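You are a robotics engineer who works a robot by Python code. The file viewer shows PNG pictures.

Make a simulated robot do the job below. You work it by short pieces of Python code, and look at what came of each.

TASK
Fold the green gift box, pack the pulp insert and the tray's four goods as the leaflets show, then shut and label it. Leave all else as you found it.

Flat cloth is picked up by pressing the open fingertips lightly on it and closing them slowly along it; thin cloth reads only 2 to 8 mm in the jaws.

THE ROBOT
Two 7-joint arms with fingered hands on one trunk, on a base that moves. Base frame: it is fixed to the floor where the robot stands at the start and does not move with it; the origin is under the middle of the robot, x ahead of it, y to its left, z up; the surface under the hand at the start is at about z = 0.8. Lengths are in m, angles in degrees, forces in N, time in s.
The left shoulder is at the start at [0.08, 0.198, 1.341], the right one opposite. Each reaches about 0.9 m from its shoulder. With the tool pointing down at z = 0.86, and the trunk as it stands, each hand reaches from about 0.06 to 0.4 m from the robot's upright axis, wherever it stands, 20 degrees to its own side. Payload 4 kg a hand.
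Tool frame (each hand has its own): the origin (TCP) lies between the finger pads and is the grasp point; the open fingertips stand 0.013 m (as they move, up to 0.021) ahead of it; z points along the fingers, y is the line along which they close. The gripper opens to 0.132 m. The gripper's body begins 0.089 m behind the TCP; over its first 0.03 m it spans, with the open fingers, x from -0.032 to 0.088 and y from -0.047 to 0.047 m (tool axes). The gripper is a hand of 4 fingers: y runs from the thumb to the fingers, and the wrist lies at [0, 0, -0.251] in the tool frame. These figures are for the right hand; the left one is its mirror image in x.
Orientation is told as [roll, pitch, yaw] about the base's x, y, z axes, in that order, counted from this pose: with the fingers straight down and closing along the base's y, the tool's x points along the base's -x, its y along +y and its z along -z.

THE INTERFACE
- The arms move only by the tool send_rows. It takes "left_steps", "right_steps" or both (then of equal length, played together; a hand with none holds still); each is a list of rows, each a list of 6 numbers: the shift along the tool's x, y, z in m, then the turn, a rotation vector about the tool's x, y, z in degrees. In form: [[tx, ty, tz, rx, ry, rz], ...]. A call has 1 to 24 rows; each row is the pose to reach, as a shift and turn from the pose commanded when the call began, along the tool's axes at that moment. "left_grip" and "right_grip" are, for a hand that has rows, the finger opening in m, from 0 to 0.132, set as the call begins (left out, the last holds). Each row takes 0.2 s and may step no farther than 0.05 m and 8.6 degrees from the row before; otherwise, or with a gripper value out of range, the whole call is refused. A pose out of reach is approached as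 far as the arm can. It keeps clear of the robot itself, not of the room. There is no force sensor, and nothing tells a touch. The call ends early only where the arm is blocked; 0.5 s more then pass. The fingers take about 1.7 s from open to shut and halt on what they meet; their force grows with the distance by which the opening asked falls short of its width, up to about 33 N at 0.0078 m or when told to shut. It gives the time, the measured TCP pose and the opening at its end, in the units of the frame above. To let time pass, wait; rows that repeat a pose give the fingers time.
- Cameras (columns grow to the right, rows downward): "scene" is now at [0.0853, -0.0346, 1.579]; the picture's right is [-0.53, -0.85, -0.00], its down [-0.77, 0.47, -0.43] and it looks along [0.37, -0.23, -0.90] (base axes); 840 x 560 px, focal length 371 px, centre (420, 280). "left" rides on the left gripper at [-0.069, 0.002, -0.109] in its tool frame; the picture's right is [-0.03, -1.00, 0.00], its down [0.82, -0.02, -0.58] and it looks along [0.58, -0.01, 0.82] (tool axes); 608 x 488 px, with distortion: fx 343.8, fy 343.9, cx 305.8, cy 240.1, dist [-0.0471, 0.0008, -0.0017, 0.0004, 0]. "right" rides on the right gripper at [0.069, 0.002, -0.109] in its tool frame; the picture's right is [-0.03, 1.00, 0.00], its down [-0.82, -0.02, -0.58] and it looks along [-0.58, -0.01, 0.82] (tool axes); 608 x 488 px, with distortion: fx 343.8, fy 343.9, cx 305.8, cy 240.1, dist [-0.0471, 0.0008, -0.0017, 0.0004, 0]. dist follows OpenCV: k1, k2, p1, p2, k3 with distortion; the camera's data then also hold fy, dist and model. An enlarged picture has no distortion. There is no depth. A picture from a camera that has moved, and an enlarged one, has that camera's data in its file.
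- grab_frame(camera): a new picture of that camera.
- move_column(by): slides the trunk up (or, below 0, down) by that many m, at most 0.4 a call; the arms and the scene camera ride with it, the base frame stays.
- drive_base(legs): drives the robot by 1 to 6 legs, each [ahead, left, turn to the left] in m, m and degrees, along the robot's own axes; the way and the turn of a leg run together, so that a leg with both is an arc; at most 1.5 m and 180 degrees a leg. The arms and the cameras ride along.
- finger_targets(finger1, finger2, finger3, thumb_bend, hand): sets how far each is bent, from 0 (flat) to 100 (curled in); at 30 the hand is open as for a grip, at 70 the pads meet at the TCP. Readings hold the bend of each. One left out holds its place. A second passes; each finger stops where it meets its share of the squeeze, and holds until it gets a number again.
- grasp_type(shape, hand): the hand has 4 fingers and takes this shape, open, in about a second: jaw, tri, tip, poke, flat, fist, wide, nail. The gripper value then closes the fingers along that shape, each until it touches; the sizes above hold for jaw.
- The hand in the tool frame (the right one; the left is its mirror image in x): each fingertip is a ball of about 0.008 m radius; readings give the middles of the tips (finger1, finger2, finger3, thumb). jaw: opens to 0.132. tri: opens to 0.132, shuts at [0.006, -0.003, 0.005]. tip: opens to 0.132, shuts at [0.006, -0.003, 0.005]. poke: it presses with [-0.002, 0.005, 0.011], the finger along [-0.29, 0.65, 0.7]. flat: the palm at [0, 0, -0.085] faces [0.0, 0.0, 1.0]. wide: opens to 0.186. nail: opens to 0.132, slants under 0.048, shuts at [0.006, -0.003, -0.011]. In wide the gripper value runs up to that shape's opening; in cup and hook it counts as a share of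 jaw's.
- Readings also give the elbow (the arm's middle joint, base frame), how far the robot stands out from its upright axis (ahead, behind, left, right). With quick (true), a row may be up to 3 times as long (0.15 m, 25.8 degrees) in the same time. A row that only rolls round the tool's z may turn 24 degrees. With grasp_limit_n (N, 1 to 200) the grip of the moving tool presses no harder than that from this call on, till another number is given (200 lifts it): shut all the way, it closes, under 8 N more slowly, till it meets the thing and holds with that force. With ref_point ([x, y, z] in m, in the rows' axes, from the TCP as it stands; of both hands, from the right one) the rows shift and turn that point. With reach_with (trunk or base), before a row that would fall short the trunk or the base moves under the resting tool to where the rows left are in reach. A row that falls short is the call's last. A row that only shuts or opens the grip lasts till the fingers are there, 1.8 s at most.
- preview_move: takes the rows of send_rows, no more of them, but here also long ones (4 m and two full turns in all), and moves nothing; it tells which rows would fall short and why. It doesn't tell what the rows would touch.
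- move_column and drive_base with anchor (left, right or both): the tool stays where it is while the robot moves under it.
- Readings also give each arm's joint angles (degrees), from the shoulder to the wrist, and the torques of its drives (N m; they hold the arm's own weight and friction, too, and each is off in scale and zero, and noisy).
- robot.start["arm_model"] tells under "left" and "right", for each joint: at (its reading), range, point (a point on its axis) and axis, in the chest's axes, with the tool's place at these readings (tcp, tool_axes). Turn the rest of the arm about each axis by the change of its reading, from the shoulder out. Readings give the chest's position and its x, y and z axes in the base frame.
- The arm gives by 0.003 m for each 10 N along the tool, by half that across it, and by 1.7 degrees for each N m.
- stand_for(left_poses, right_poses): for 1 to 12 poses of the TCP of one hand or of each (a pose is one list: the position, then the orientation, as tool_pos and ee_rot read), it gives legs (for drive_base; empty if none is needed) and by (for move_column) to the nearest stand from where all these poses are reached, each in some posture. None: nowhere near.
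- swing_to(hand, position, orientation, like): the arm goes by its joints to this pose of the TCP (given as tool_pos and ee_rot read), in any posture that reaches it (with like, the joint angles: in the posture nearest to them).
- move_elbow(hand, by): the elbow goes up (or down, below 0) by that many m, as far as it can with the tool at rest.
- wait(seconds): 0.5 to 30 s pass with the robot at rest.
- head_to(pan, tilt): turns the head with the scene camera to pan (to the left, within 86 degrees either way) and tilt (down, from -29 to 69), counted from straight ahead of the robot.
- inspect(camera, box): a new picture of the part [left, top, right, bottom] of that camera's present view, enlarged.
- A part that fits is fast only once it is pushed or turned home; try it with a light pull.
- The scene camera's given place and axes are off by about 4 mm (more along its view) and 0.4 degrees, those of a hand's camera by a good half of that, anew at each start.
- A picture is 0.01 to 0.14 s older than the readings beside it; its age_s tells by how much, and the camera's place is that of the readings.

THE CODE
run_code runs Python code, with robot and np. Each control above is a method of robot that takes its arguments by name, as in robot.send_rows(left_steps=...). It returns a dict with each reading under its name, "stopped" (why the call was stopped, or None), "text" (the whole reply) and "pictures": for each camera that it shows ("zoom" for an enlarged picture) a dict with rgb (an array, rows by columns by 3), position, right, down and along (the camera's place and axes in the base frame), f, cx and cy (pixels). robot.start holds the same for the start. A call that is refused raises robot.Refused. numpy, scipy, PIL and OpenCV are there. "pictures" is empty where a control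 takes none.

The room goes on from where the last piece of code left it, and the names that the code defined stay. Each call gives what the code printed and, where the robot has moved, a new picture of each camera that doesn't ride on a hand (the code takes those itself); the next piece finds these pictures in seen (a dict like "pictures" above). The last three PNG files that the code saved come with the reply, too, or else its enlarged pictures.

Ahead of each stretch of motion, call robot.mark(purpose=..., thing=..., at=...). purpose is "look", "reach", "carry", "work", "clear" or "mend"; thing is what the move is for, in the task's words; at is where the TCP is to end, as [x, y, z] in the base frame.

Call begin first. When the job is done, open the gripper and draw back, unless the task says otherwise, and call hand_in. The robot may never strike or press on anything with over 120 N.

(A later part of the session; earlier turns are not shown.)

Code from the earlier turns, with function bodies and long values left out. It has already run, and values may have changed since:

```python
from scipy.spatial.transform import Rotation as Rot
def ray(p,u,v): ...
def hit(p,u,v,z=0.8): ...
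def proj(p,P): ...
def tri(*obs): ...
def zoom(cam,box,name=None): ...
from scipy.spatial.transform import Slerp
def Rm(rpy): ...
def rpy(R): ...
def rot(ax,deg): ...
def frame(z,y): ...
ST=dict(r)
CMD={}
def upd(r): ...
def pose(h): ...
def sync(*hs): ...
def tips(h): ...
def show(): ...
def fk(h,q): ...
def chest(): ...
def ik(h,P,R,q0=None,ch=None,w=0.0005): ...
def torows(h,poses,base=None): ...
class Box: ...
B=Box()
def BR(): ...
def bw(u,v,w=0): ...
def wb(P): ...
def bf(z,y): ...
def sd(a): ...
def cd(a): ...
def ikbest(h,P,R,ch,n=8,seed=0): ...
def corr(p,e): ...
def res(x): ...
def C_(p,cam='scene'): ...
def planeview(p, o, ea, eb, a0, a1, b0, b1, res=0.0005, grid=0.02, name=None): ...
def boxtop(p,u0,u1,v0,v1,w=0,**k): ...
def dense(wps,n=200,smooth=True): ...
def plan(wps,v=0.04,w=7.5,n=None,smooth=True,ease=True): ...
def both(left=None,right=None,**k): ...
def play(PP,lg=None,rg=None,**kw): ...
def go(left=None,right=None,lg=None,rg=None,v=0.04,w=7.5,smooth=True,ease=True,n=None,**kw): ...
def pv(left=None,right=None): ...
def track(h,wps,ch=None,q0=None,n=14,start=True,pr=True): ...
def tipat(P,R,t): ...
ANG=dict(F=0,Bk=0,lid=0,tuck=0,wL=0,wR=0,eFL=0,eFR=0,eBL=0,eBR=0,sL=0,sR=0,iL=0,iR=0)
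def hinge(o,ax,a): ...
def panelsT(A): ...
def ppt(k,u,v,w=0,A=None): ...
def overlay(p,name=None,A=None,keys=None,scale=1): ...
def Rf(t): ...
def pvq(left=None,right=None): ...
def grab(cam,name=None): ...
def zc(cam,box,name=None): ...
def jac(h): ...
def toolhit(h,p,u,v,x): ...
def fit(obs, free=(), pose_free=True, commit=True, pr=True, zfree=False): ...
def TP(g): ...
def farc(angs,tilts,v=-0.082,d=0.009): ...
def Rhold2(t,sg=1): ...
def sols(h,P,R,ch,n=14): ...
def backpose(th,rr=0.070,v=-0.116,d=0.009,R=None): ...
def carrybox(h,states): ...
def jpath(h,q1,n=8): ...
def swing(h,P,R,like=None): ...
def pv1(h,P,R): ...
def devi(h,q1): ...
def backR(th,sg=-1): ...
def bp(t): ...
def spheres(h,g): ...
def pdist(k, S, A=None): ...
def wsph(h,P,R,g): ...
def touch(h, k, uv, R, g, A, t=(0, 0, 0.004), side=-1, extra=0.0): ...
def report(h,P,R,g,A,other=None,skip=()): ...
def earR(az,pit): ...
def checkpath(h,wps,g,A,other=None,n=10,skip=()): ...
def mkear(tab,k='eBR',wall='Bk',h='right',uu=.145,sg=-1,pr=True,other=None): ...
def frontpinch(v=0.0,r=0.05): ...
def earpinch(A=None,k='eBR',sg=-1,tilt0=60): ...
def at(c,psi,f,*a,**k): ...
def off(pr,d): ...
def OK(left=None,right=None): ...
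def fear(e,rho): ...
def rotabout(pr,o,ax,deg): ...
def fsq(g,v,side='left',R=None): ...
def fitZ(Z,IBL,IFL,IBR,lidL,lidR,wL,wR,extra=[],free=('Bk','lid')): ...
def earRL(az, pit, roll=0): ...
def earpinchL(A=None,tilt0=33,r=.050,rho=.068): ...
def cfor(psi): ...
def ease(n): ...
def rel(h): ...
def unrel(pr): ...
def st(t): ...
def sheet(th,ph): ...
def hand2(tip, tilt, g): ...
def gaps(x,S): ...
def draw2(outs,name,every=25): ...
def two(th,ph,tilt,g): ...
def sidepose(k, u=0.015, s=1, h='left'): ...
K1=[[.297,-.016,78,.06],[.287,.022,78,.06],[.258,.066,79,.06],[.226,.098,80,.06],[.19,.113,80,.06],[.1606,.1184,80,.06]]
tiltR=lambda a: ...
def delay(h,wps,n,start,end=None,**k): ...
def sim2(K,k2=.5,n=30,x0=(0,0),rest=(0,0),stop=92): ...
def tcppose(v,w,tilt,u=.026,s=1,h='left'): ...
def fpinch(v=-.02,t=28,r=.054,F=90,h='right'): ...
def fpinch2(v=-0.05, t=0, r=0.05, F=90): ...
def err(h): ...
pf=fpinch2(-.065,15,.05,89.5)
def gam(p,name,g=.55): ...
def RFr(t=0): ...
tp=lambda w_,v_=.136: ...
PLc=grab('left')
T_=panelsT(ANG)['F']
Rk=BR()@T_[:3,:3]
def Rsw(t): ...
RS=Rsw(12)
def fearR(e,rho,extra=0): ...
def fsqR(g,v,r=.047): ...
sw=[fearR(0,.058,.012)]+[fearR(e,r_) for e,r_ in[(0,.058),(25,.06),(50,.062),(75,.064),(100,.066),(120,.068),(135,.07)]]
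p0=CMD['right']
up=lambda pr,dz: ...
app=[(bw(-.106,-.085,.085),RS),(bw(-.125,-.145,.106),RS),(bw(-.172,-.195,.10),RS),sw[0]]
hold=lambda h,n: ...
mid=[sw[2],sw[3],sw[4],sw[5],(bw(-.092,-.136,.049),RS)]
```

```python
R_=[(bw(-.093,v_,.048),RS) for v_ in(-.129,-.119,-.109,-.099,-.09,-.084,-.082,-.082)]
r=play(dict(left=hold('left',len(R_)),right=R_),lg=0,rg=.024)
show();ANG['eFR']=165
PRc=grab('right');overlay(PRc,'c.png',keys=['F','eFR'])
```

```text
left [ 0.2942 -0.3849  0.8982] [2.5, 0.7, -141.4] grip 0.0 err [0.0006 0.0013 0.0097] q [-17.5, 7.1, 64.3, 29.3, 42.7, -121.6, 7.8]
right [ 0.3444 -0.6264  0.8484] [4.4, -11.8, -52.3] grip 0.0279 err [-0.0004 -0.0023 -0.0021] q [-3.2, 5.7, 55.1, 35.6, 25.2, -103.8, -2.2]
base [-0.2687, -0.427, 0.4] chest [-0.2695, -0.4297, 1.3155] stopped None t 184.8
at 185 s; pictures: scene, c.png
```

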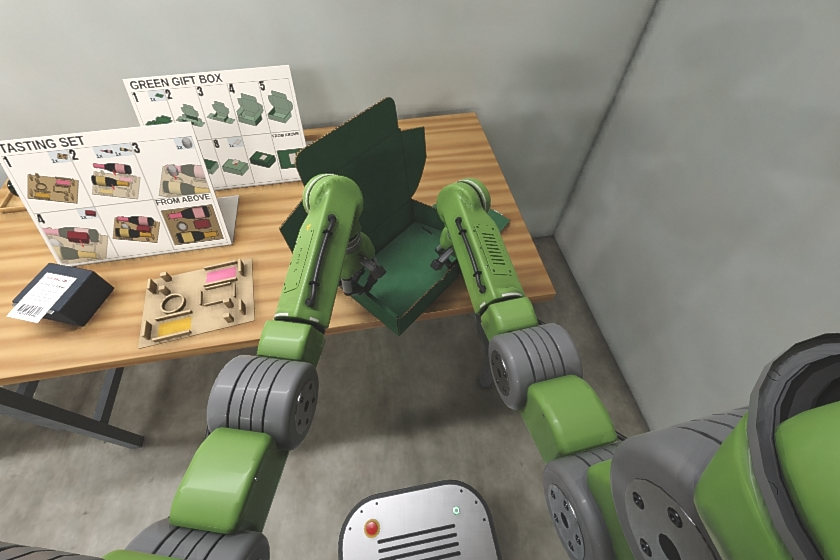

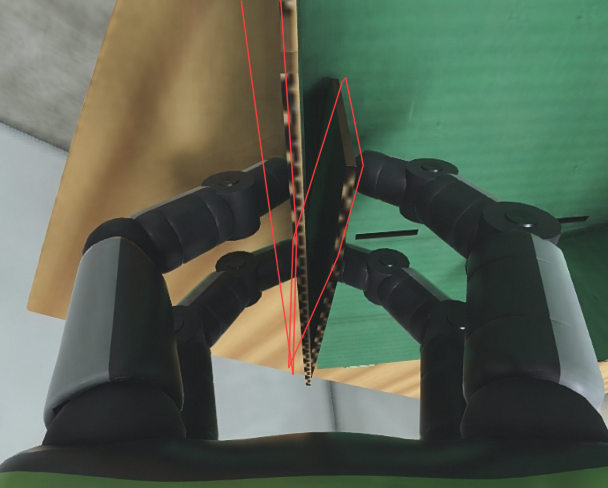

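```python
ANG.update(F=86,eFR=87)
B.psi=39.3;B.c[:2]=(.367,-.501)
def fpinchL(v=.045,t=10,r=.05,F=None):
    F=F or ANG['F'];p_,R_=fpinch2(v,t,r,F);return p_,R_
pL=fpinchL();l0=CMD['left'];r0=CMD['right']
Rl=Slerp([0,1],Rot.from_matrix([l0[1],pL[1]]))([.05,.55,.97]).as_matrix()
WL=[(l0[0]+[0,0,.028],Rl[0]),(bw(-.055,.09,.118),Rl[1]),(off(pL,.055)[0],Rl[2]),off(pL,.025),pL]
qL,_=track('left',WL,n=6)
c2=np.array([.375,-.365]);ps2=-42
s_=CMD['left'];CMD['left']=pL;WC=carrybox('left',[[.372,-.44,0],[*c2,ps2]]);track('left',WC,q0=qL,n=5);CMD['left']=s_
print(OK(left=WL+WC))
paR=at(c2,ps2,sidepose,[.335,-.021,78,.06],-.005,-1,'right');print(paR[0],rpy(paR[1]))
Rr=Slerp([0,1],Rot.from_matrix([r0[1],paR[1]]))([0,.25,.6,.85]).as_matrix()
WR1=[(r0[0]+[0,0,.03],Rr[0]),(r0[0]+[-.005,-.01,.062],Rr[0]),(np.array([.285,-.70,.925]),Rr[1])]
WR2=[(np.array([.20,-.70,.90]),Rr[2]),(np.array([.135,-.655,.85]),Rr[3]),paR]
track('right',WR1+WR2,n=12);print(OK(right=WR1+WR2))
```

```text
0.0000 [ -18.    9.   62.   28.   42. -120.    7.] elb [-0.01 -0.29  1.13] wr [ 0.29 -0.38  1.14]
0.0000 [ -18.    7.   68.   26.   45. -123.   22.] elb [-0.01 -0.29  1.14] wr [ 0.28 -0.38  1.17]
0.0000 [ -21.    5.   72.   25.   44. -120.   41.] elb [-0.02 -0.3   1.15] wr [ 0.27 -0.41  1.17]
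0.0000 [ -26.    3.   75.   23.   41. -116.   61.] elb [-0.03 -0.31  1.15] wr [ 0.25 -0.44  1.17]
0.0000 [ -30.    2.   76.   21.   38. -111.   81.] elb [-0.04 -0.32  1.15] wr [ 0.23 -0.47  1.17]
0.0000 [ -34.    2.   76.   20.   33. -106.  100.] elb [-0.04 -0.33  1.15] wr [ 0.21 -0.5   1.16]
0.0000 [-35.   6.  66.  18.  28. -96. 102.] elb [-0.04 -0.34  1.13] wr [ 0.22 -0.51  1.1 ]
0.0000 [-35.   6.  66.  18.  28. -96. 102.] elb [-0.04 -0.34  1.13] wr [ 0.22 -0.51  1.1 ]
0.0000 [-27.  -4.  72.  25.  34. -99.  80.] elb [-0.05 -0.3   1.12] wr [ 0.22 -0.44  1.1 ]
0.0000 [ -19.   -7.   73.   28.   40. -104.   58.] elb [-0.05 -0.28  1.11] wr [ 0.24 -0.38  1.1 ]
0.0000 [ -11.   -3.   70.   27.   45. -109.   36.] elb [-0.04 -0.26  1.11] wr [ 0.27 -0.32  1.1 ]
0.0000 [  -4.    6.   62.   24.   48. -113.   16.] elb [-0.   -0.24  1.12] wr [ 0.3  -0.26  1.1 ]
0.0000 [   1.   21.   48.   21.   48. -115.   -5.] elb [ 0.04 -0.22  1.13] wr [ 0.34 -0.22  1.1 ]
left hand would fall short: row 9, 10, 11 (row 9: the arm would meet the other arm; short by 0.02 m and 11.0 degrees; another posture of the arm reaches the last pose; with reach_with the robot looks for a place from which the rows are in reach)
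False
[ 0.1388 -0.6199  0.7467] [ 78.   0. -42.]
0.0000 [  -3.    6.   55.   35.   25. -104.   -2.] elb [-0.01 -0.61  1.1 ] wr [ 0.3 -0.6  1.1]
0.0000 [  -3.    4.   63.   36.   30. -113.    1.] elb [-0.01 -0.62  1.12] wr [ 0.29 -0.6   1.15]
0.0000 [   3.   -5.   69.   43.   36. -113.   -5.] elb [-0.04 -0.63  1.11] wr [ 0.26 -0.65  1.16]
0.0000 [  11.  -14.   72.   52.   44. -111.  -13.] elb [-0.07 -0.65  1.09] wr [ 0.22 -0.71  1.16]
0.0000 [  18.  -23.   74.   59.   52. -109.  -21.] elb [-0.11 -0.65  1.08] wr [ 0.18 -0.74  1.15]
0.0000 [  25.  -31.   73.   66.   61. -105.  -29.] elb [-0.14 -0.65  1.07] wr [ 0.13 -0.77  1.13]
0.0000 [  33.  -37.   70.   70.   72. -104.  -39.] elb [-0.17 -0.64  1.06] wr [ 0.08 -0.8   1.09]
0.0000 [  41.  -40.   67.   70.   83. -106.  -49.] elb [-0.19 -0.62  1.05] wr [ 0.04 -0.82  1.06]
0.0000 [  46.  -44.   64.   71.   92. -108.  -56.] elb [-0.21 -0.61  1.05] wr [ 0.   -0.83  1.02]
0.0000 [  50.  -45.   60.   68.   99. -110.  -64.] elb [-0.22 -0.59  1.04] wr [-0.02 -0.82  0.97]
0.0000 [  50.  -41.   55.   61.  104. -109.  -72.] elb [-0.21 -0.6   1.04] wr [-0.03 -0.82  0.92]
0.0000 [  49.  -34.   48.   52.  107. -107.  -81.] elb [-0.2  -0.61  1.02] wr [-0.03 -0.81  0.86]
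0.0000 [  47.  -21.   36.   40.  111. -106.  -92.] elb [-0.18 -0.64  1.01] wr [-0.03 -0.8   0.8 ]
every row is in reach
True
at 185 s; pictures: scene
```

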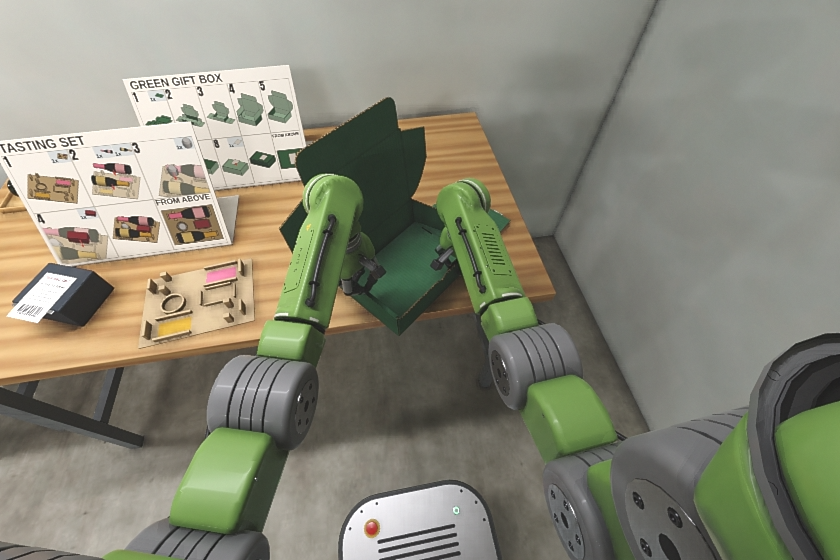

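```python
Rr=Slerp([0,1],Rot.from_matrix([r0[1],paR[1]]))([0,.03,.42,.78,.97]).as_matrix()
WR1=[(r0[0]+[-.005,-.012,.064],Rr[1]),(np.array([.295,-.72,.92]),Rr[2])]
WR2=[(np.array([.215,-.705,.882]),Rr[3]),(np.array([.15,-.65,.825]),Rr[4]),paR]
track('right',WR1+WR2,n=10)
at(c2,ps2,checkpath,'right',[WR1[-1]]+WR2,.06,{},None,8)
if OK(left=WL,right=WR1):
    robot.mark(purpose='clear',thing='front-right ear of the box',at=[float(x) for x in WR1[-1][0]])
    r=play(dict(left=hold('left',2)+[up(l0,.008),up(l0,.022)],right=[up(r0,.006),up(r0,.022),up(r0,.042),(r0[0]+[-.002,-.004,.058],r0[1])]),lg=0,rg=.055)
    robot.mark(purpose='reach',thing='front wall of the box',at=[float(x) for x in pL[0]])
    L=plan([CMD['left']]+WL,v=.025)
    r=play(dict(left=L,right=delay('right',WR1,len(L),0,10,v=.03)),lg=.04,rg=.06)
    show()
    Z=zc('scene',[260,170,560,370]);overlay(Z,'b.png');PLc=grab('left');overlay(PLc,'c.png');gam(PLc,'a.png')
```

```text
0.0000 [  -3.    6.   55.   35.   25. -104.   -2.] elb [-0.01 -0.61  1.1 ] wr [ 0.3 -0.6  1.1]
0.0000 [  -1.    2.   65.   38.   32. -113.   -0.] elb [-0.02 -0.62  1.11] wr [ 0.29 -0.61  1.16]
0.0000 [   7.   -7.   68.   47.   40. -109.  -10.] elb [-0.05 -0.64  1.1 ] wr [ 0.25 -0.67  1.16]
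0.0000 [  18.  -14.   69.   53.   51. -105.  -23.] elb [-0.08 -0.66  1.08] wr [ 0.21 -0.75  1.14]
0.0000 [  27.  -19.   68.   57.   64. -103.  -33.] elb [-0.11 -0.67  1.07] wr [ 0.16 -0.8   1.12]
0.0000 [  34.  -25.   66.   60.   77. -102.  -43.] elb [-0.14 -0.66  1.06] wr [ 0.12 -0.83  1.08]
0.0000 [  41.  -29.   62.   60.   90. -104.  -54.] elb [-0.16 -0.65  1.05] wr [ 0.07 -0.85  1.02]
0.0000 [  46.  -31.   58.   58.  100. -108.  -62.] elb [-0.18 -0.64  1.04] wr [ 0.03 -0.86  0.97]
0.0000 [  49.  -34.   53.   57.  107. -110.  -70.] elb [-0.19 -0.62  1.03] wr [-0.   -0.84  0.92]
0.0000 [  49.  -31.   47.   50.  111. -110.  -79.] elb [-0.19 -0.62  1.02] wr [-0.02 -0.82  0.87]
0.0000 [  47.  -21.   35.   41.  111. -106.  -92.] elb [-0.18 -0.64  1.  ] wr [-0.03 -0.8   0.8 ]
0 [ 0.178 -0.317  0.118] {}
1 [ 0.155 -0.335  0.107] {}
2 [ 0.131 -0.349  0.094] {}
3 [ 0.105 -0.361  0.077] {}
4 [ 0.07  -0.367  0.059] {}
5 [ 0.033 -0.365  0.034] {}
6 [ 0.011 -0.358 -0.002] {}
7 [-0.005 -0.348 -0.056] {}
every row is in reach
left [ 0.2549 -0.5315  0.8517] [4.0, -9.9, -51.2] grip 0.0395 err [-0.0018  0.0016  0.0003] q [-34.8, 4.6, 67.4, 19.4, 28.4, -96.6, 103.1]
right [ 0.2954 -0.7206  0.918 ] [35.3, -5.3, -50.3] grip 0.0597 err [ 0.0004 -0.0006 -0.002 ] q [25.8, -20.2, 70.7, 54.7, 61.6, -102.4, -32.3]
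base [-0.2686, -0.427, 0.4] chest [-0.2688, -0.4293, 1.314] stopped None t 189.9
at 190 s; pictures: scene, b.png, c.png, a.png
```

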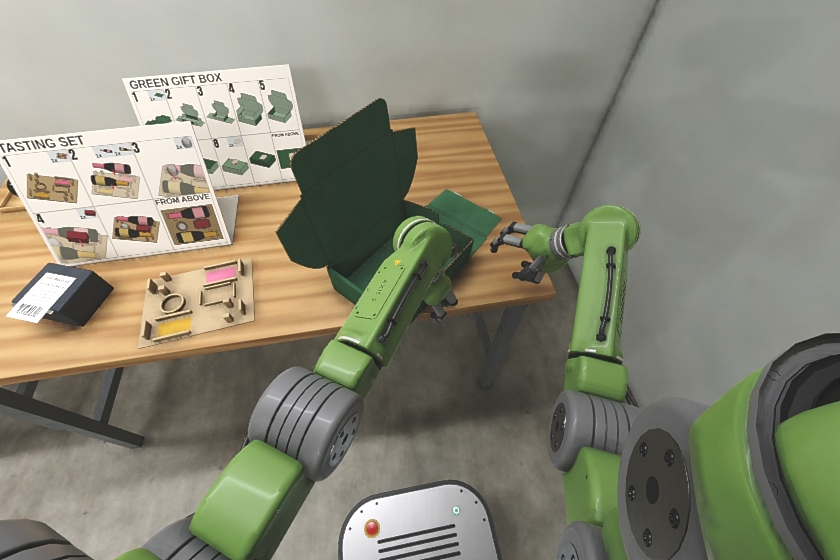

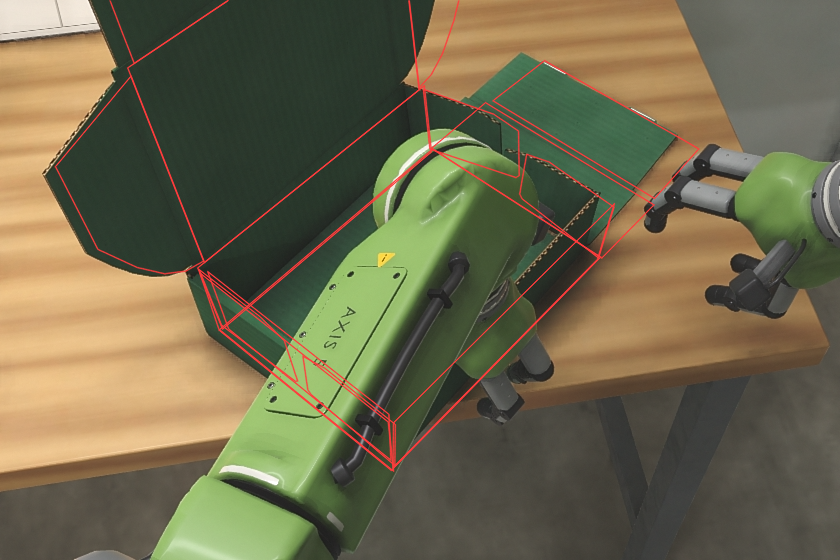

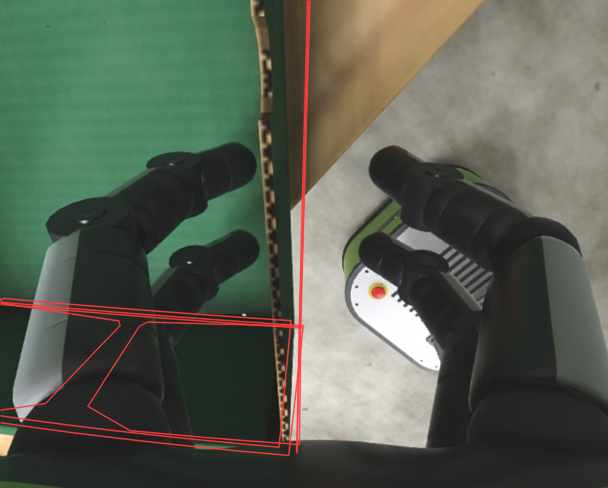

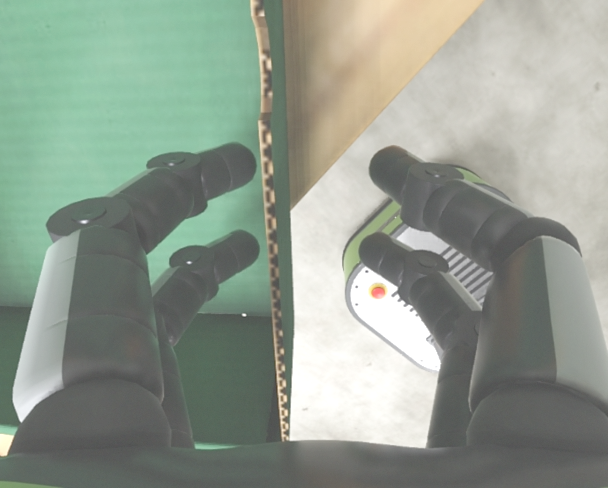

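```python
ZL=zc('left',[150,280,290,392]);gam(ZL,'a.png',.45)
obs=[(Z,'iR',(.096,-.3115),(522,52)),(Z,'iR',(-.096,-.3115),(677,137)),(Z,'wL',(.353,.2035),(44,174)),(Z,'Bk',(.186,-.1375),(403,84)),(Z,'F',(-.185,-.1375,-.001),(598,195)),(Z,'Bk',(.186,.1375),(187,271)),
(PLc,'F',((-.185,.1375,-.001),(-.185,-.1375,-.001)),(268,190)),(PLc,'F',((-.185,.1375,-.001),(-.185,-.1375,-.001)),(284,420)),(PLc,'F',((-.102,.1375,-.0025),(-.102,-.1375,-.0025)),(292,300))]
fit(obs,free=('Bk','F'));overlay(Z,'b.png')
ZL2=zc('left',[0,280,100,360]);gam(ZL2,'c.png',.45)
print(wb(hit(PLc,244,314,.8025)),wb(hit(PLc,10,306,.8025)))
```

```text
c [ 0.3732 -0.4903  0.8025] psi 41.7 {'Bk': 86.1, 'F': 85.7} res mm [-1.1  2.3  0.1 -0.2  0.1  0.2  1.5 -1.6  0.6 -0.9 -1.3 -0.1 -0.3  0.3 -0.2]
[-0.0732  0.1317  0.    ] [0.0886 0.1337 0.    ]
at 190 s; pictures: a.png, b.png, c.png
```

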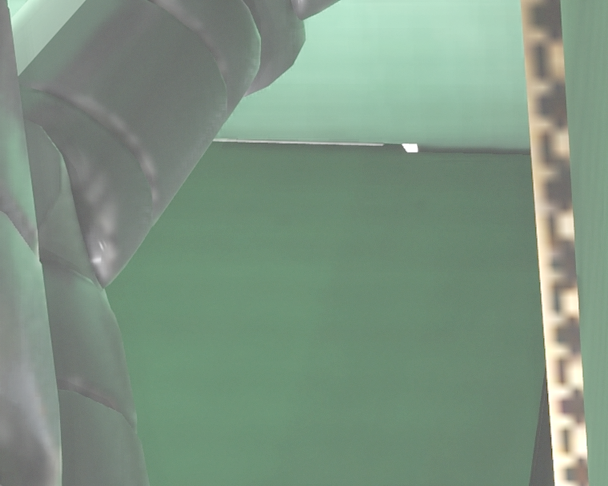

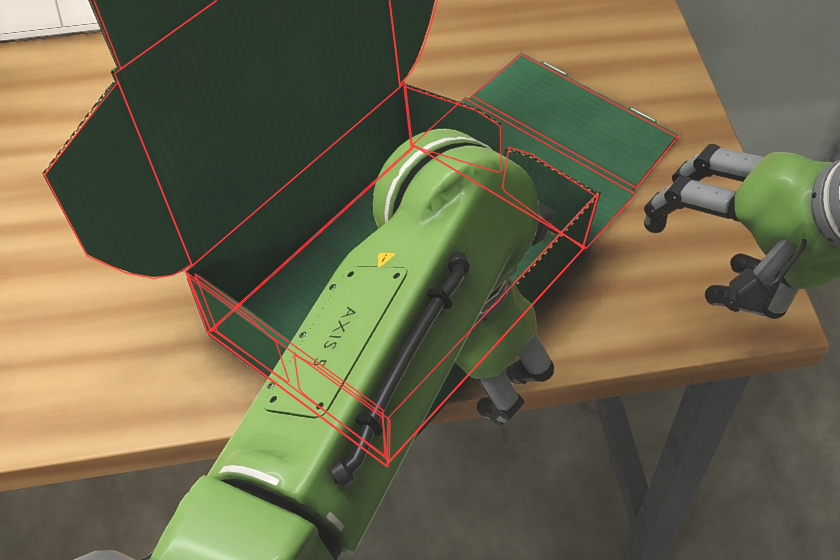

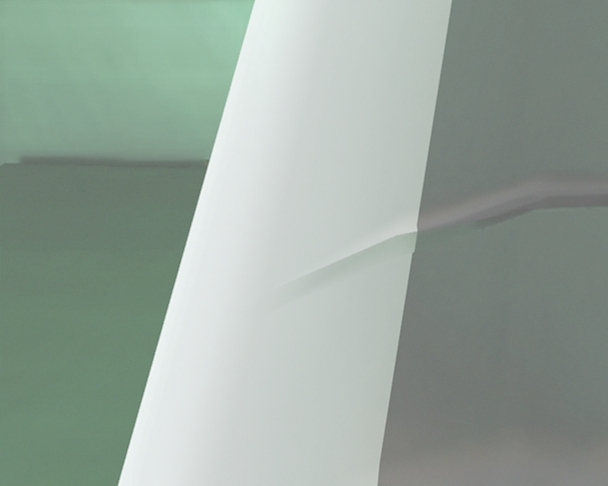

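```python
pL=fpinchL(.04,10,.05)
s_=CMD['left'];CMD['left']=pL;WC=carrybox('left',[[.374,-.43,0],[*c2,ps2]]);CMD['left']=s_
if OK(left=[pL]+WC) and OK(right=WR2):
    robot.mark(purpose='carry',thing='green gift box',at=[float(x) for x in WC[-1][0]])
    go(left=[pL],right=[CMD['right']],lg=0,rg=.06,n=5)
    print(ST['left_grip_width'])
    L=plan([CMD['left']]+WC,v=.02,w=6);n=len(L);N=n+7
    r=play(dict(left=L+[L[-1]]*(N-n),right=delay('right',WR2,N,N-12,v=.03)),lg=0,rg=.06)
    B.c[:2]=c2;B.psi=ps2;ANG['eFR']=87
    show()
    Z=zc('scene',[200,170,530,390]);overlay(Z,'b.png');PRc=grab('right');overlay(PRc,'c.png',keys=['sR','iR','eFR','eBR']);PLc=grab('left');overlay(PLc,'a.png')
```

```text
every row is in reach
every row is in reach
0.0003
left [ 0.3203 -0.2632  0.8521] [4.4, -10.3, -132.7] grip 0.0003 err [-0.0027  0.0011  0.0008] q [1.2, 17.5, 52.9, 20.5, 49.2, -116.0, -4.6]
right [ 0.1402 -0.6198  0.7448] [77.9, 0.0, -42.1] grip 0.0598 err [ 0.0014  0.0001 -0.0019] q [47.6, -21.9, 35.9, 40.4, 110.6, -105.6, -92.4]
base [-0.2687, -0.427, 0.4] chest [-0.268, -0.4281, 1.3142] stopped None t 196.9
at 197 s; pictures: scene, b.png, c.png, a.png
```

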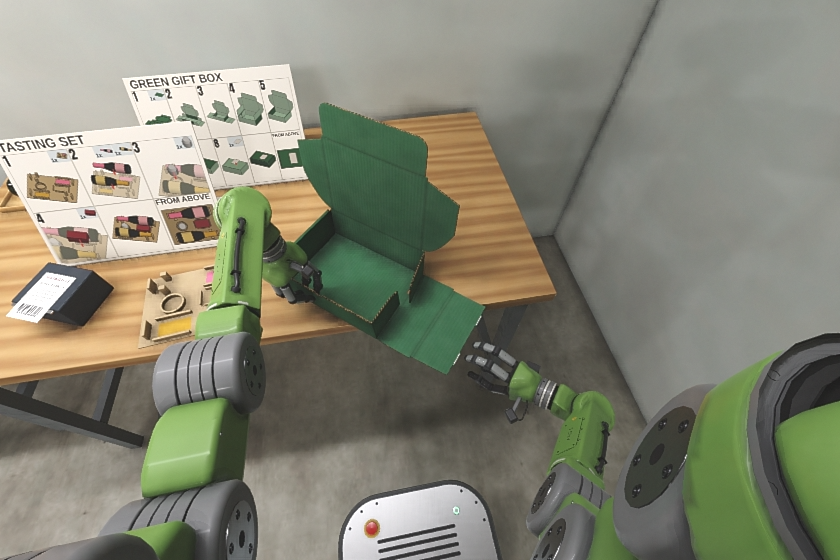

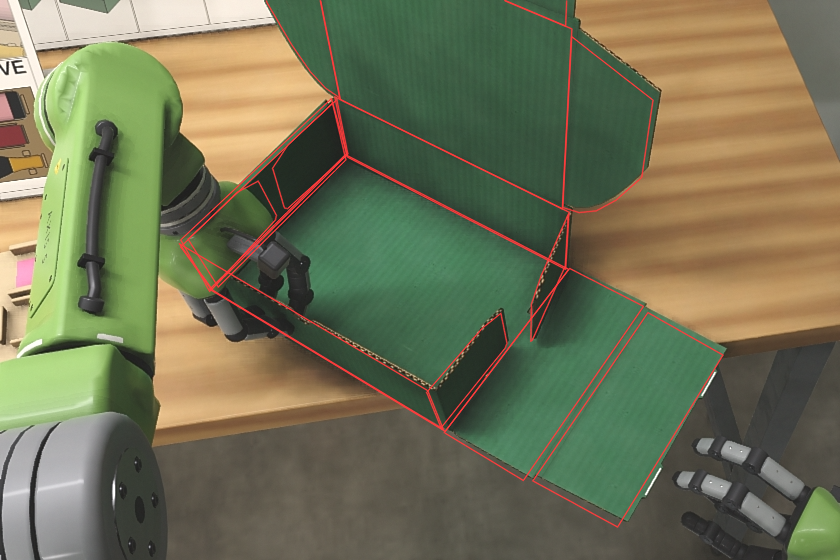

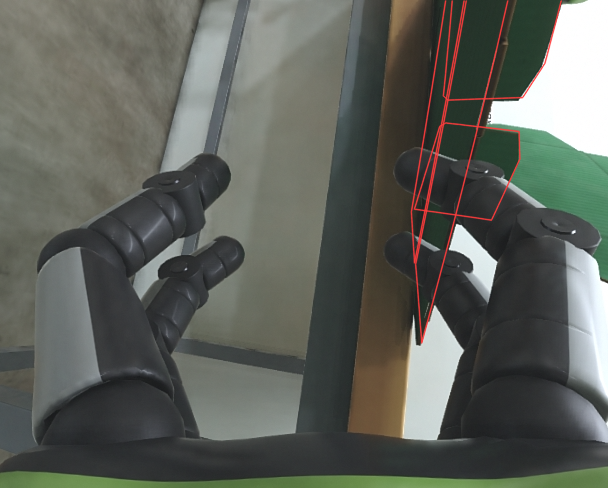

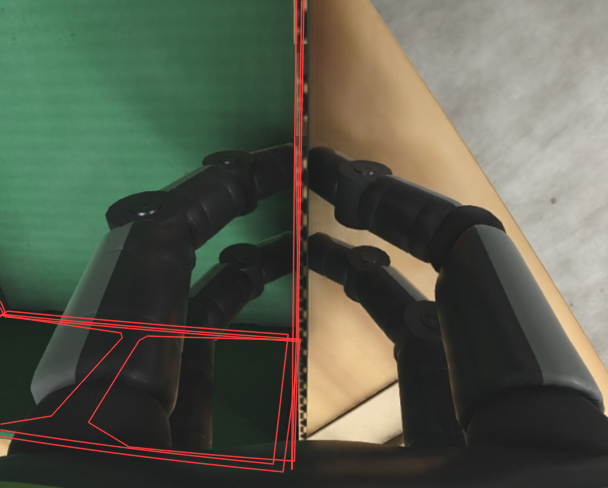

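```python
obs=[(Z,'iR',(.096,-.3115),(725,349)),(Z,'iR',(-.096,-.3115),(624,520)),(Z,'wR',(.353,-.2035),(660,91)),(Z,'Bk',(.186,-.1375),(570,211)),(Z,'F',(-.185,-.1375,-.001),(433,389)),(Z,'Bk',(.186,.1375),(337,96)),(Z,'sR',(.1035,-.2235),(645,302)),(Z,'sR',(-.1035,-.2235),(528,475)),(Z,'base',(.102,.132),(348,157)),
(PLc,'F',((-.185,.1375,-.001),(-.185,-.1375,-.001)),(302,60)),(PLc,'F',((-.185,.1375,-.001),(-.185,-.1375,-.001)),(303,420)),(PRc,'iR',((.096,-.3115,-.0025),(-.096,-.3115,-.0025)),(510,10)),(PRc,'iR',(.096,-.3115,-.0025),(419,345))]
fit(obs,free=('Bk','F'),zfree=True,commit=False);fit(obs,free=('Bk','F'))
Z3=zc('scene',[295,215,345,265]);gam(Z3,'a.png',.45)
Z4=zc('scene',[360,240,450,340]);overlay(Z4,'b.png',keys=['eFR','eBR'])
```

```text
c [ 0.3741 -0.3663  0.8043] psi -41.0 {'Bk': 84.8, 'F': 85.3} res mm [ 0.4  0.3 -0.1  2.  -1.3 -0.5  0.9 -3.5 -1.5  1.  -3.3 -0.9  0.1 -0.1  0.6  2.1  1.7  0.4  0.5  1.2  1.5 -0.3  1.8]
c [ 0.375  -0.3664  0.8025] psi -41.0 {'Bk': 84.5, 'F': 85.0} res mm [ 0.   0.2 -0.2  1.7 -1.1 -0.4  0.9 -3.3 -1.4  1.4 -2.8 -0.4 -0.2  0.   0.7  1.9  1.9  1.   0.7  1.3  3.3 -2.5  1.6]
at 197 s; pictures: a.png, b.png
```

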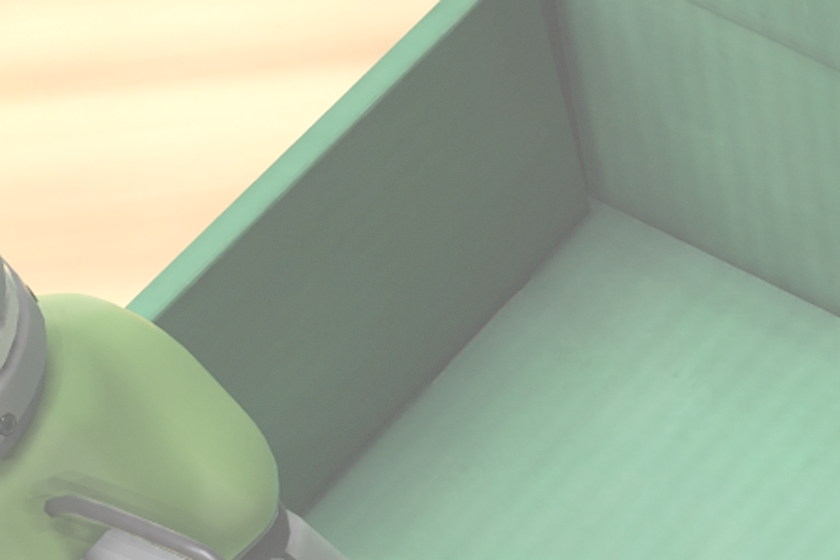

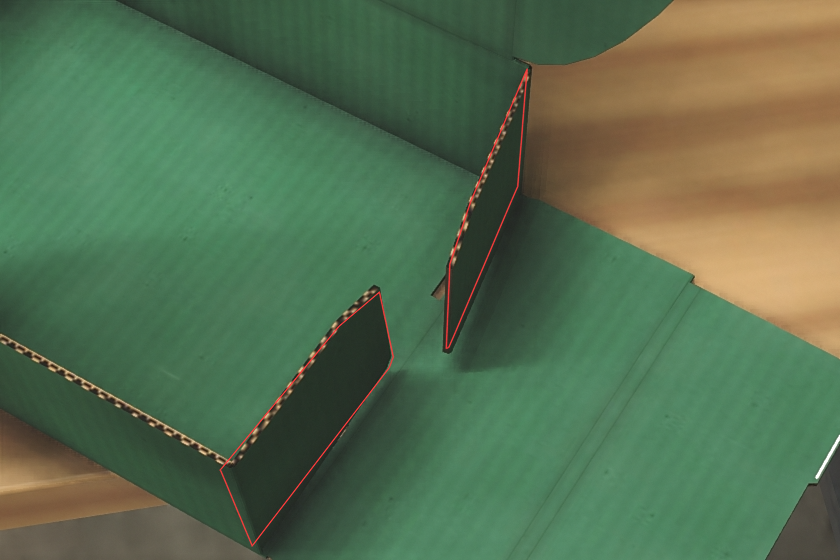

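```python
spR=lambda k,u=-.005: sidepose(k,u,-1,'right')
W=[spR(k) for k in [[.30,-.019,78,.06]]+K1[1:4]]
hL=up(CMD['left'],-.006)
if OK(right=W):
    robot.mark(purpose='work',thing='right side wall of the box',at=[float(x) for x in W[-1][0]])
    R_=plan([CMD['right']]+W,v=.018)
    play(dict(left=[up(hL,.003)]+[hL]*(len(R_)-1),right=R_),lg=0,rg=.06)
    show();ANG.update(sR=48,iR=11,eBR=84)
    Z=zc('scene',[330,220,510,380]);overlay(Z,'b.png');PRc=grab('right');overlay(PRc,'c.png',keys=['sR','iR'])
```

```text
every row is in reach
left [ 0.3213 -0.2628  0.8505] [4.7, -10.0, -132.8] grip 0.0003 err [-0.0017  0.0015  0.0052] q [1.3, 18.2, 51.7, 20.5, 48.7, -115.2, -5.3]
right [ 0.2145 -0.5437  0.8649] [80.0, 0.1, -41.0] grip 0.06 err [-0.001  -0.0016 -0.0004] q [23.5, -35.9, 50.4, 60.0, 108.6, -83.2, -79.1]
base [-0.2686, -0.427, 0.4] chest [-0.2688, -0.4284, 1.3145] stopped None t 199.6
at 200 s; pictures: scene, b.png, c.png
```

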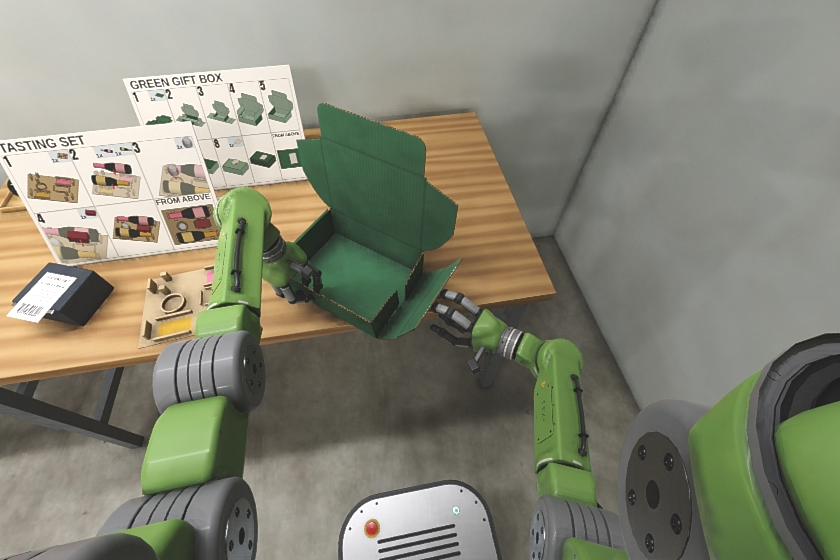

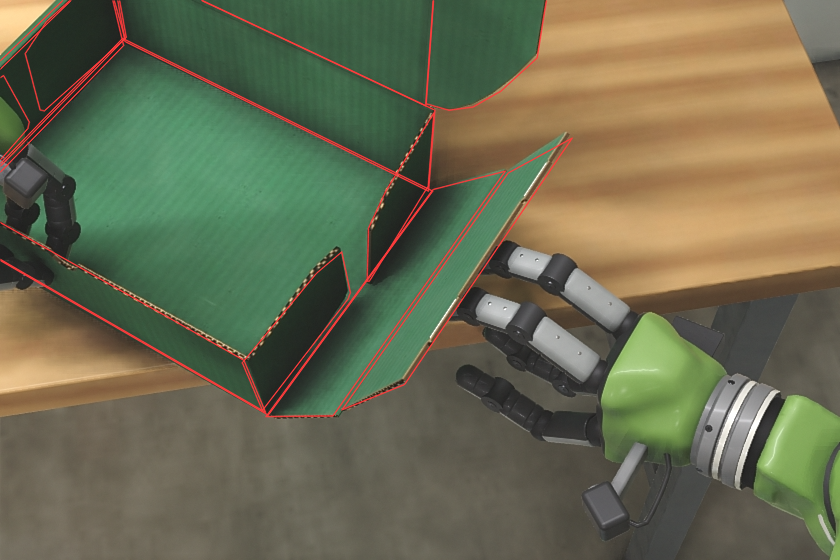

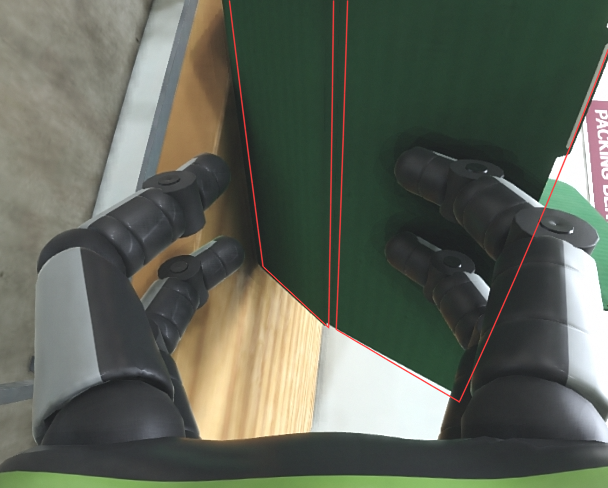

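```python
KA2=[[.2,.124,78,.06],[.165,.139,74,.06],[.13,.143,66,.06]]
KB2=[[.107,.13,52,.06],[.095,.114,41,.06],[.088,.098,33,.06]]
W=[spR(k) for k in KA2+KB2]
SL=wsph('left',*CMD['left'],0)
for w_ in W[2:]: print(report('right',*w_,.06,dict(sR=90,iR=90,eBR=90),SL,('sR','iR','eBR','eFR')))
if OK(right=W):
    R_=plan([CMD['right']]+W,v=.015,w=6)
    play(dict(left=[hL]*len(R_),right=R_),lg=0,rg=.06)
    show();ANG.update(sR=91,iR=85,eBR=90,eFR=90);print(err('right'),wb(tips('right')).round(4))
    Z=zc('scene',[310,220,490,380]);overlay(Z,'b.png');PRc=grab('right');overlay(PRc,'c.png',keys=['sR','iR'])
```

```text
{'hand': 0.128}
{'hand': 0.114}
{'hand': 0.109}
{'hand': 0.105}
every row is in reach
left [ 0.3215 -0.2627  0.8506] [4.7, -10.1, -132.7] grip 0.0003 err [-0.0015  0.0016  0.0053] q [1.3, 18.1, 51.9, 20.5, 48.8, -115.2, -5.3]
right [ 0.2918 -0.4552  0.8848] [33.0, 0.0, -41.0] grip 0.0607 err [ 0.0003 -0.0004  0.0001] q [-9.4, -23.0, 75.3, 46.2, 46.5, -86.7, -15.6]
base [-0.2686, -0.427, 0.4] chest [-0.2691, -0.4285, 1.3144] stopped None t 202.9
[ 0.0005 -0.0001  0.0001] [[-0.0224 -0.0852  0.0981]
 [ 0.0136 -0.0871  0.0993]
 [ 0.014  -0.1496  0.0576]
 [-0.0232 -0.1504  0.0583]]
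at 203 s; pictures: scene, b.png, c.png
```

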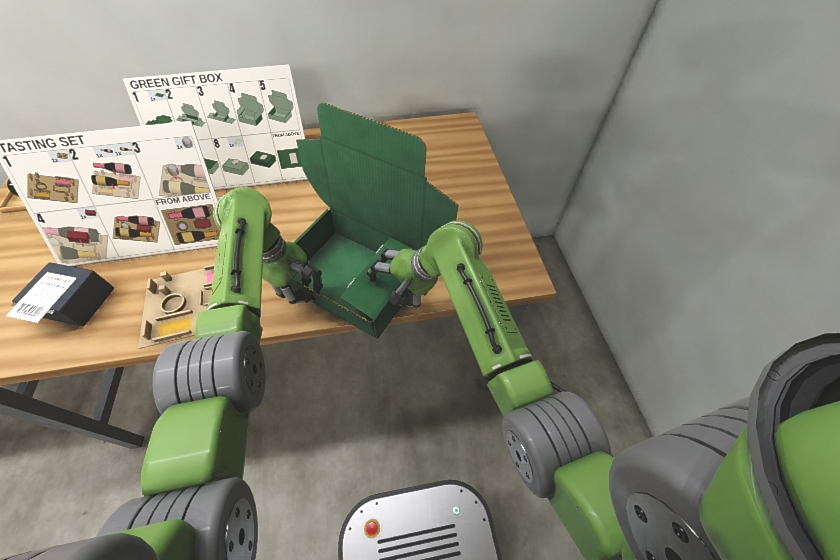

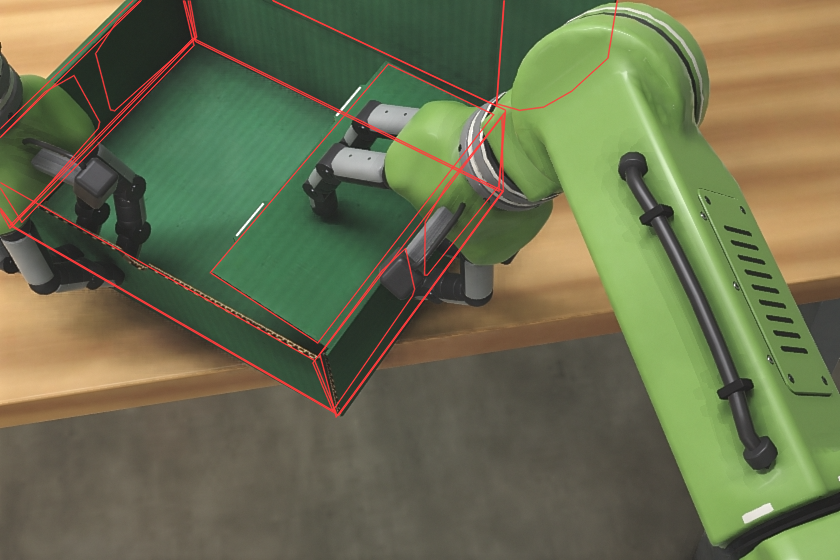

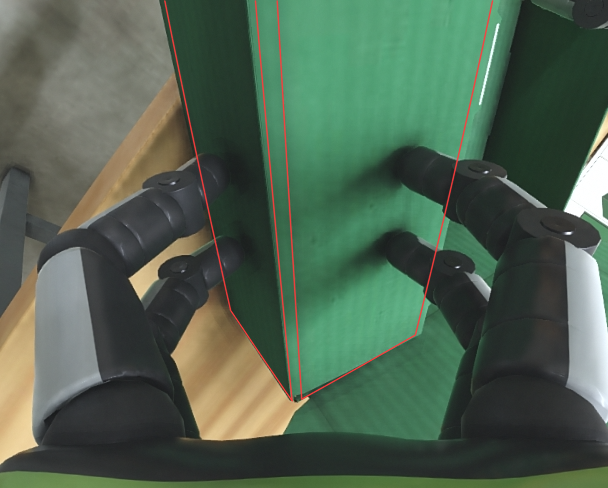

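```python
tR=lambda v,w_,t,u=-.003: tcppose(v,w_,t,u,-1,'right')
def stepR(rows,g,**k):
    r=play(dict(left=[hL]*len(rows),right=rows),lg=0,rg=g,**k);e=err('right');print('err',e.round(4),ST['right_grip_width']);return (not r['stopped']) and e[2]<.006
if OK(right=[tR(.118,.066,25),tR(.12,.052,14),tR(.135,.03,0)]):
    ok=stepR([tR(.118,.074,29),tR(.118,.066,25)],.06)
    if ok: ok=stepR([tR(.121,.060,19),tR(.123,.054,13)],.048)
    if ok: ok=stepR([tR(.129,.047,7),tR(.1305,.041,3),tR(.131,.037,0)],.024)
    if ok: ok=stepR([tR(.133,.033,0),tR(.135,.03,0),tR(.1365,.029,0)]+[tR(.137,.029,0)]*3,0)
    print(wb(tips('right')).round(4));ANG.update(sR=90,iR=180)
    Z=zc('scene',[350,280,410,345],'b.png');PRc=grab('right');gam(PRc,'c.png')
```

```text
every row is in reach
err [ 0.0002 -0.0011  0.0006] 0.0593
err [ 0.0005  0.0017 -0.0009] 0.049
err [ 0.0002  0.0015 -0.0005] 0.031
err [-0.0004  0.0055  0.0077] 0.0268
[[-0.0215 -0.1126  0.0343]
 [ 0.0152 -0.1129  0.0339]
 [ 0.0151 -0.1455  0.0345]
 [-0.0205 -0.1469  0.0335]]
at 208 s; pictures: scene, b.png, c.png
```

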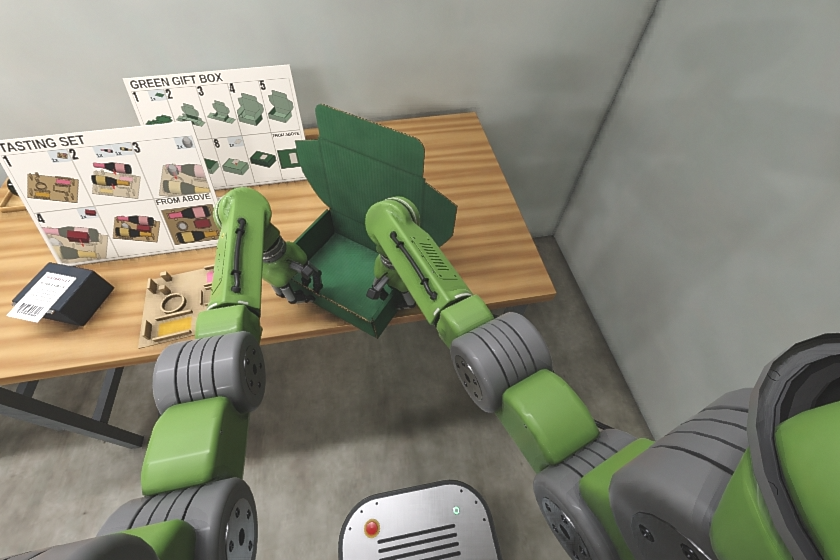

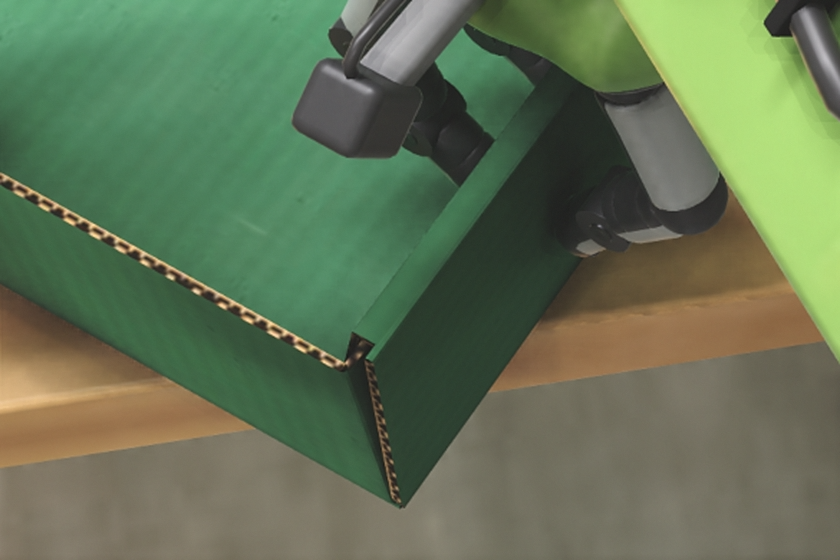

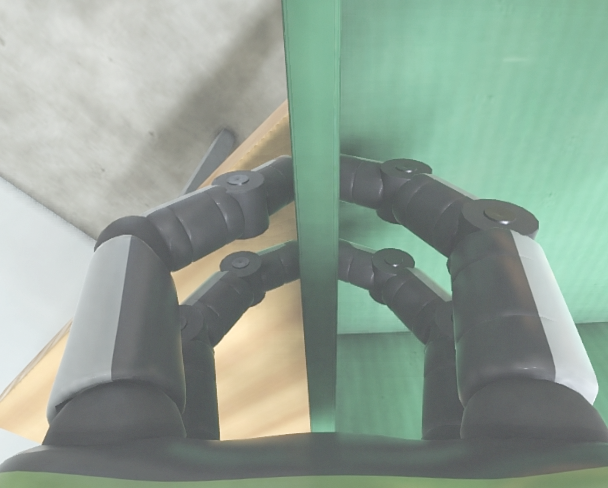

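```python
play(dict(right=[tR(.133,w_,0) for w_ in(.028,.026,.023,.021,.021)]),rg=0,grasp_limit_n=10)
print(err('right'),err('left'),ST['right_grip_width'],ST['left_grip_width'])
Z=zc('scene',[355,300,400,340],'a.png')
play(dict(left=[hL]*6,right=[tR(.132,.024,0),tR(.131,.034,0),tR(.128,.052,0),tR(.126,.072,1),tR(.127,.091,2),tR(.129,.106,2)]),lg=0,rg=.04,grasp_limit_n=200)
show();Z=zc('scene',[355,300,400,340],'b.png');PRc=grab('right');gam(PRc,'c.png')
```

```text
[ 0.0016 -0.0024  0.0015] [-0.0024  0.0006  0.0051] 0.0227 0.0003
left [ 0.3231 -0.261   0.8501] [4.8, -10.0, -132.7] grip 0.0003 err [0.0001 0.0033 0.0048] q [1.3, 17.9, 52.1, 20.6, 48.8, -115.3, -5.2]
right [ 0.2892 -0.4611  0.9082] [1.8, 0.0, -41.2] grip 0.0396 err [ 0.0011  0.0006 -0.0003] q [-18.2, 5.9, 75.0, 16.6, 40.7, -117.8, 9.5]
base [-0.2686, -0.427, 0.4] chest [-0.2683, -0.4282, 1.3138] stopped None t 211.2
at 211 s; pictures: scene, a.png, b.png, c.png
```

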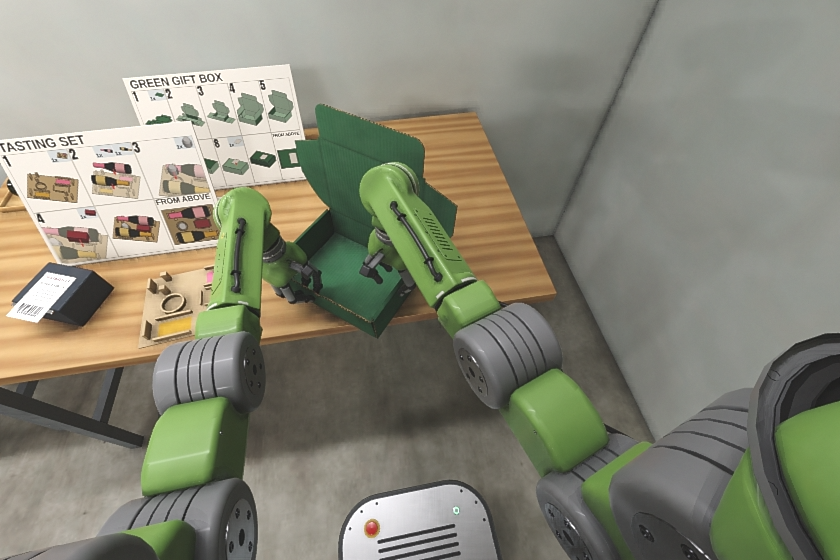

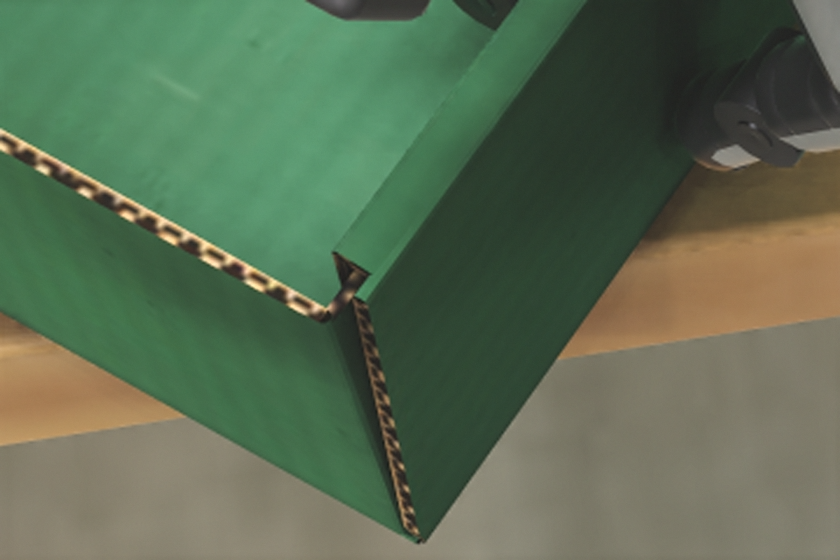

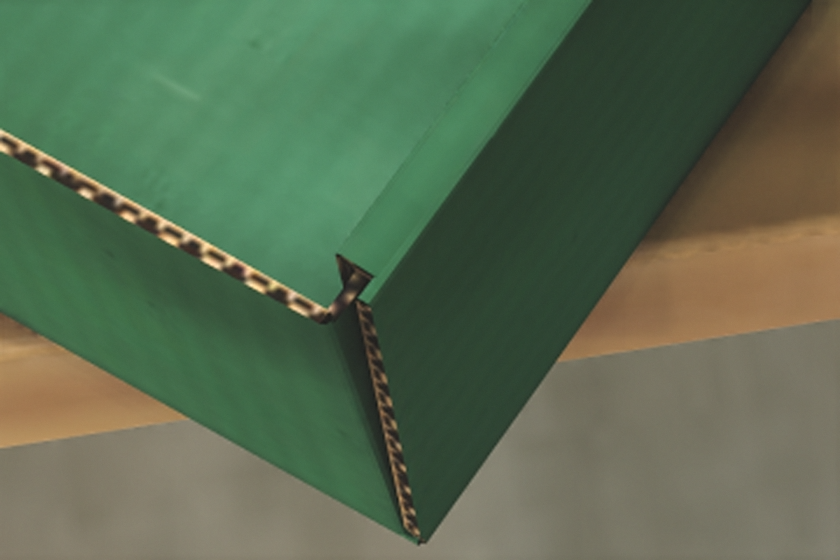

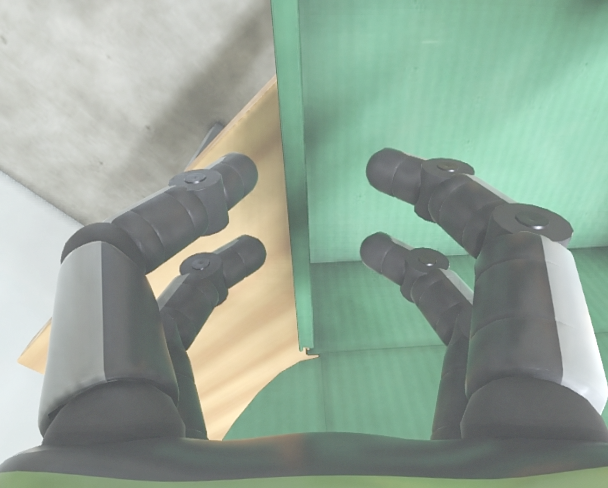

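```python
a=wb(hit(PRc,284,160,.8025+.086));b=wb(hit(PRc,305,160,.8025+.088));print(a,b);vs=-(a[1]+b[1])/2
tq=lambda w_: tR(vs+.0005,w_,2,.008)
robot.mark(purpose='work',thing='top of the right wall of the box',at=[float(x) for x in tq(.097)[0]])
rows=[tq(w_) for w_ in(.112,.112,.111,.107,.101,.095,.089,.086,.086)]
if OK(right=rows[::4]):
    play(dict(left=[hL]*9,right=rows),lg=0,rg=0)
    print(err('right'),wb(tips('right')).round(4),ST['right_joint torques'])
    Z=zc('scene',[355,300,400,340],'b.png');PRc=grab('right');gam(PRc,'c.png')
    S0=zc('scene',[0,150,330,370],'a.png')
```

```text
[-0.0221 -0.142   0.086 ] [-0.0225 -0.1337  0.088 ]
every row is in reach
[0.0016 0.0033 0.0056] [[-0.0088 -0.1276  0.0881]
 [ 0.0275 -0.1274  0.0878]
 [ 0.0275 -0.1404  0.0874]
 [-0.0086 -0.1387  0.0863]] [1.04, 7.51, 7.05, 0.78, -0.43, -0.57, -0.07]
at 213 s; pictures: scene, b.png, c.png, a.png
```

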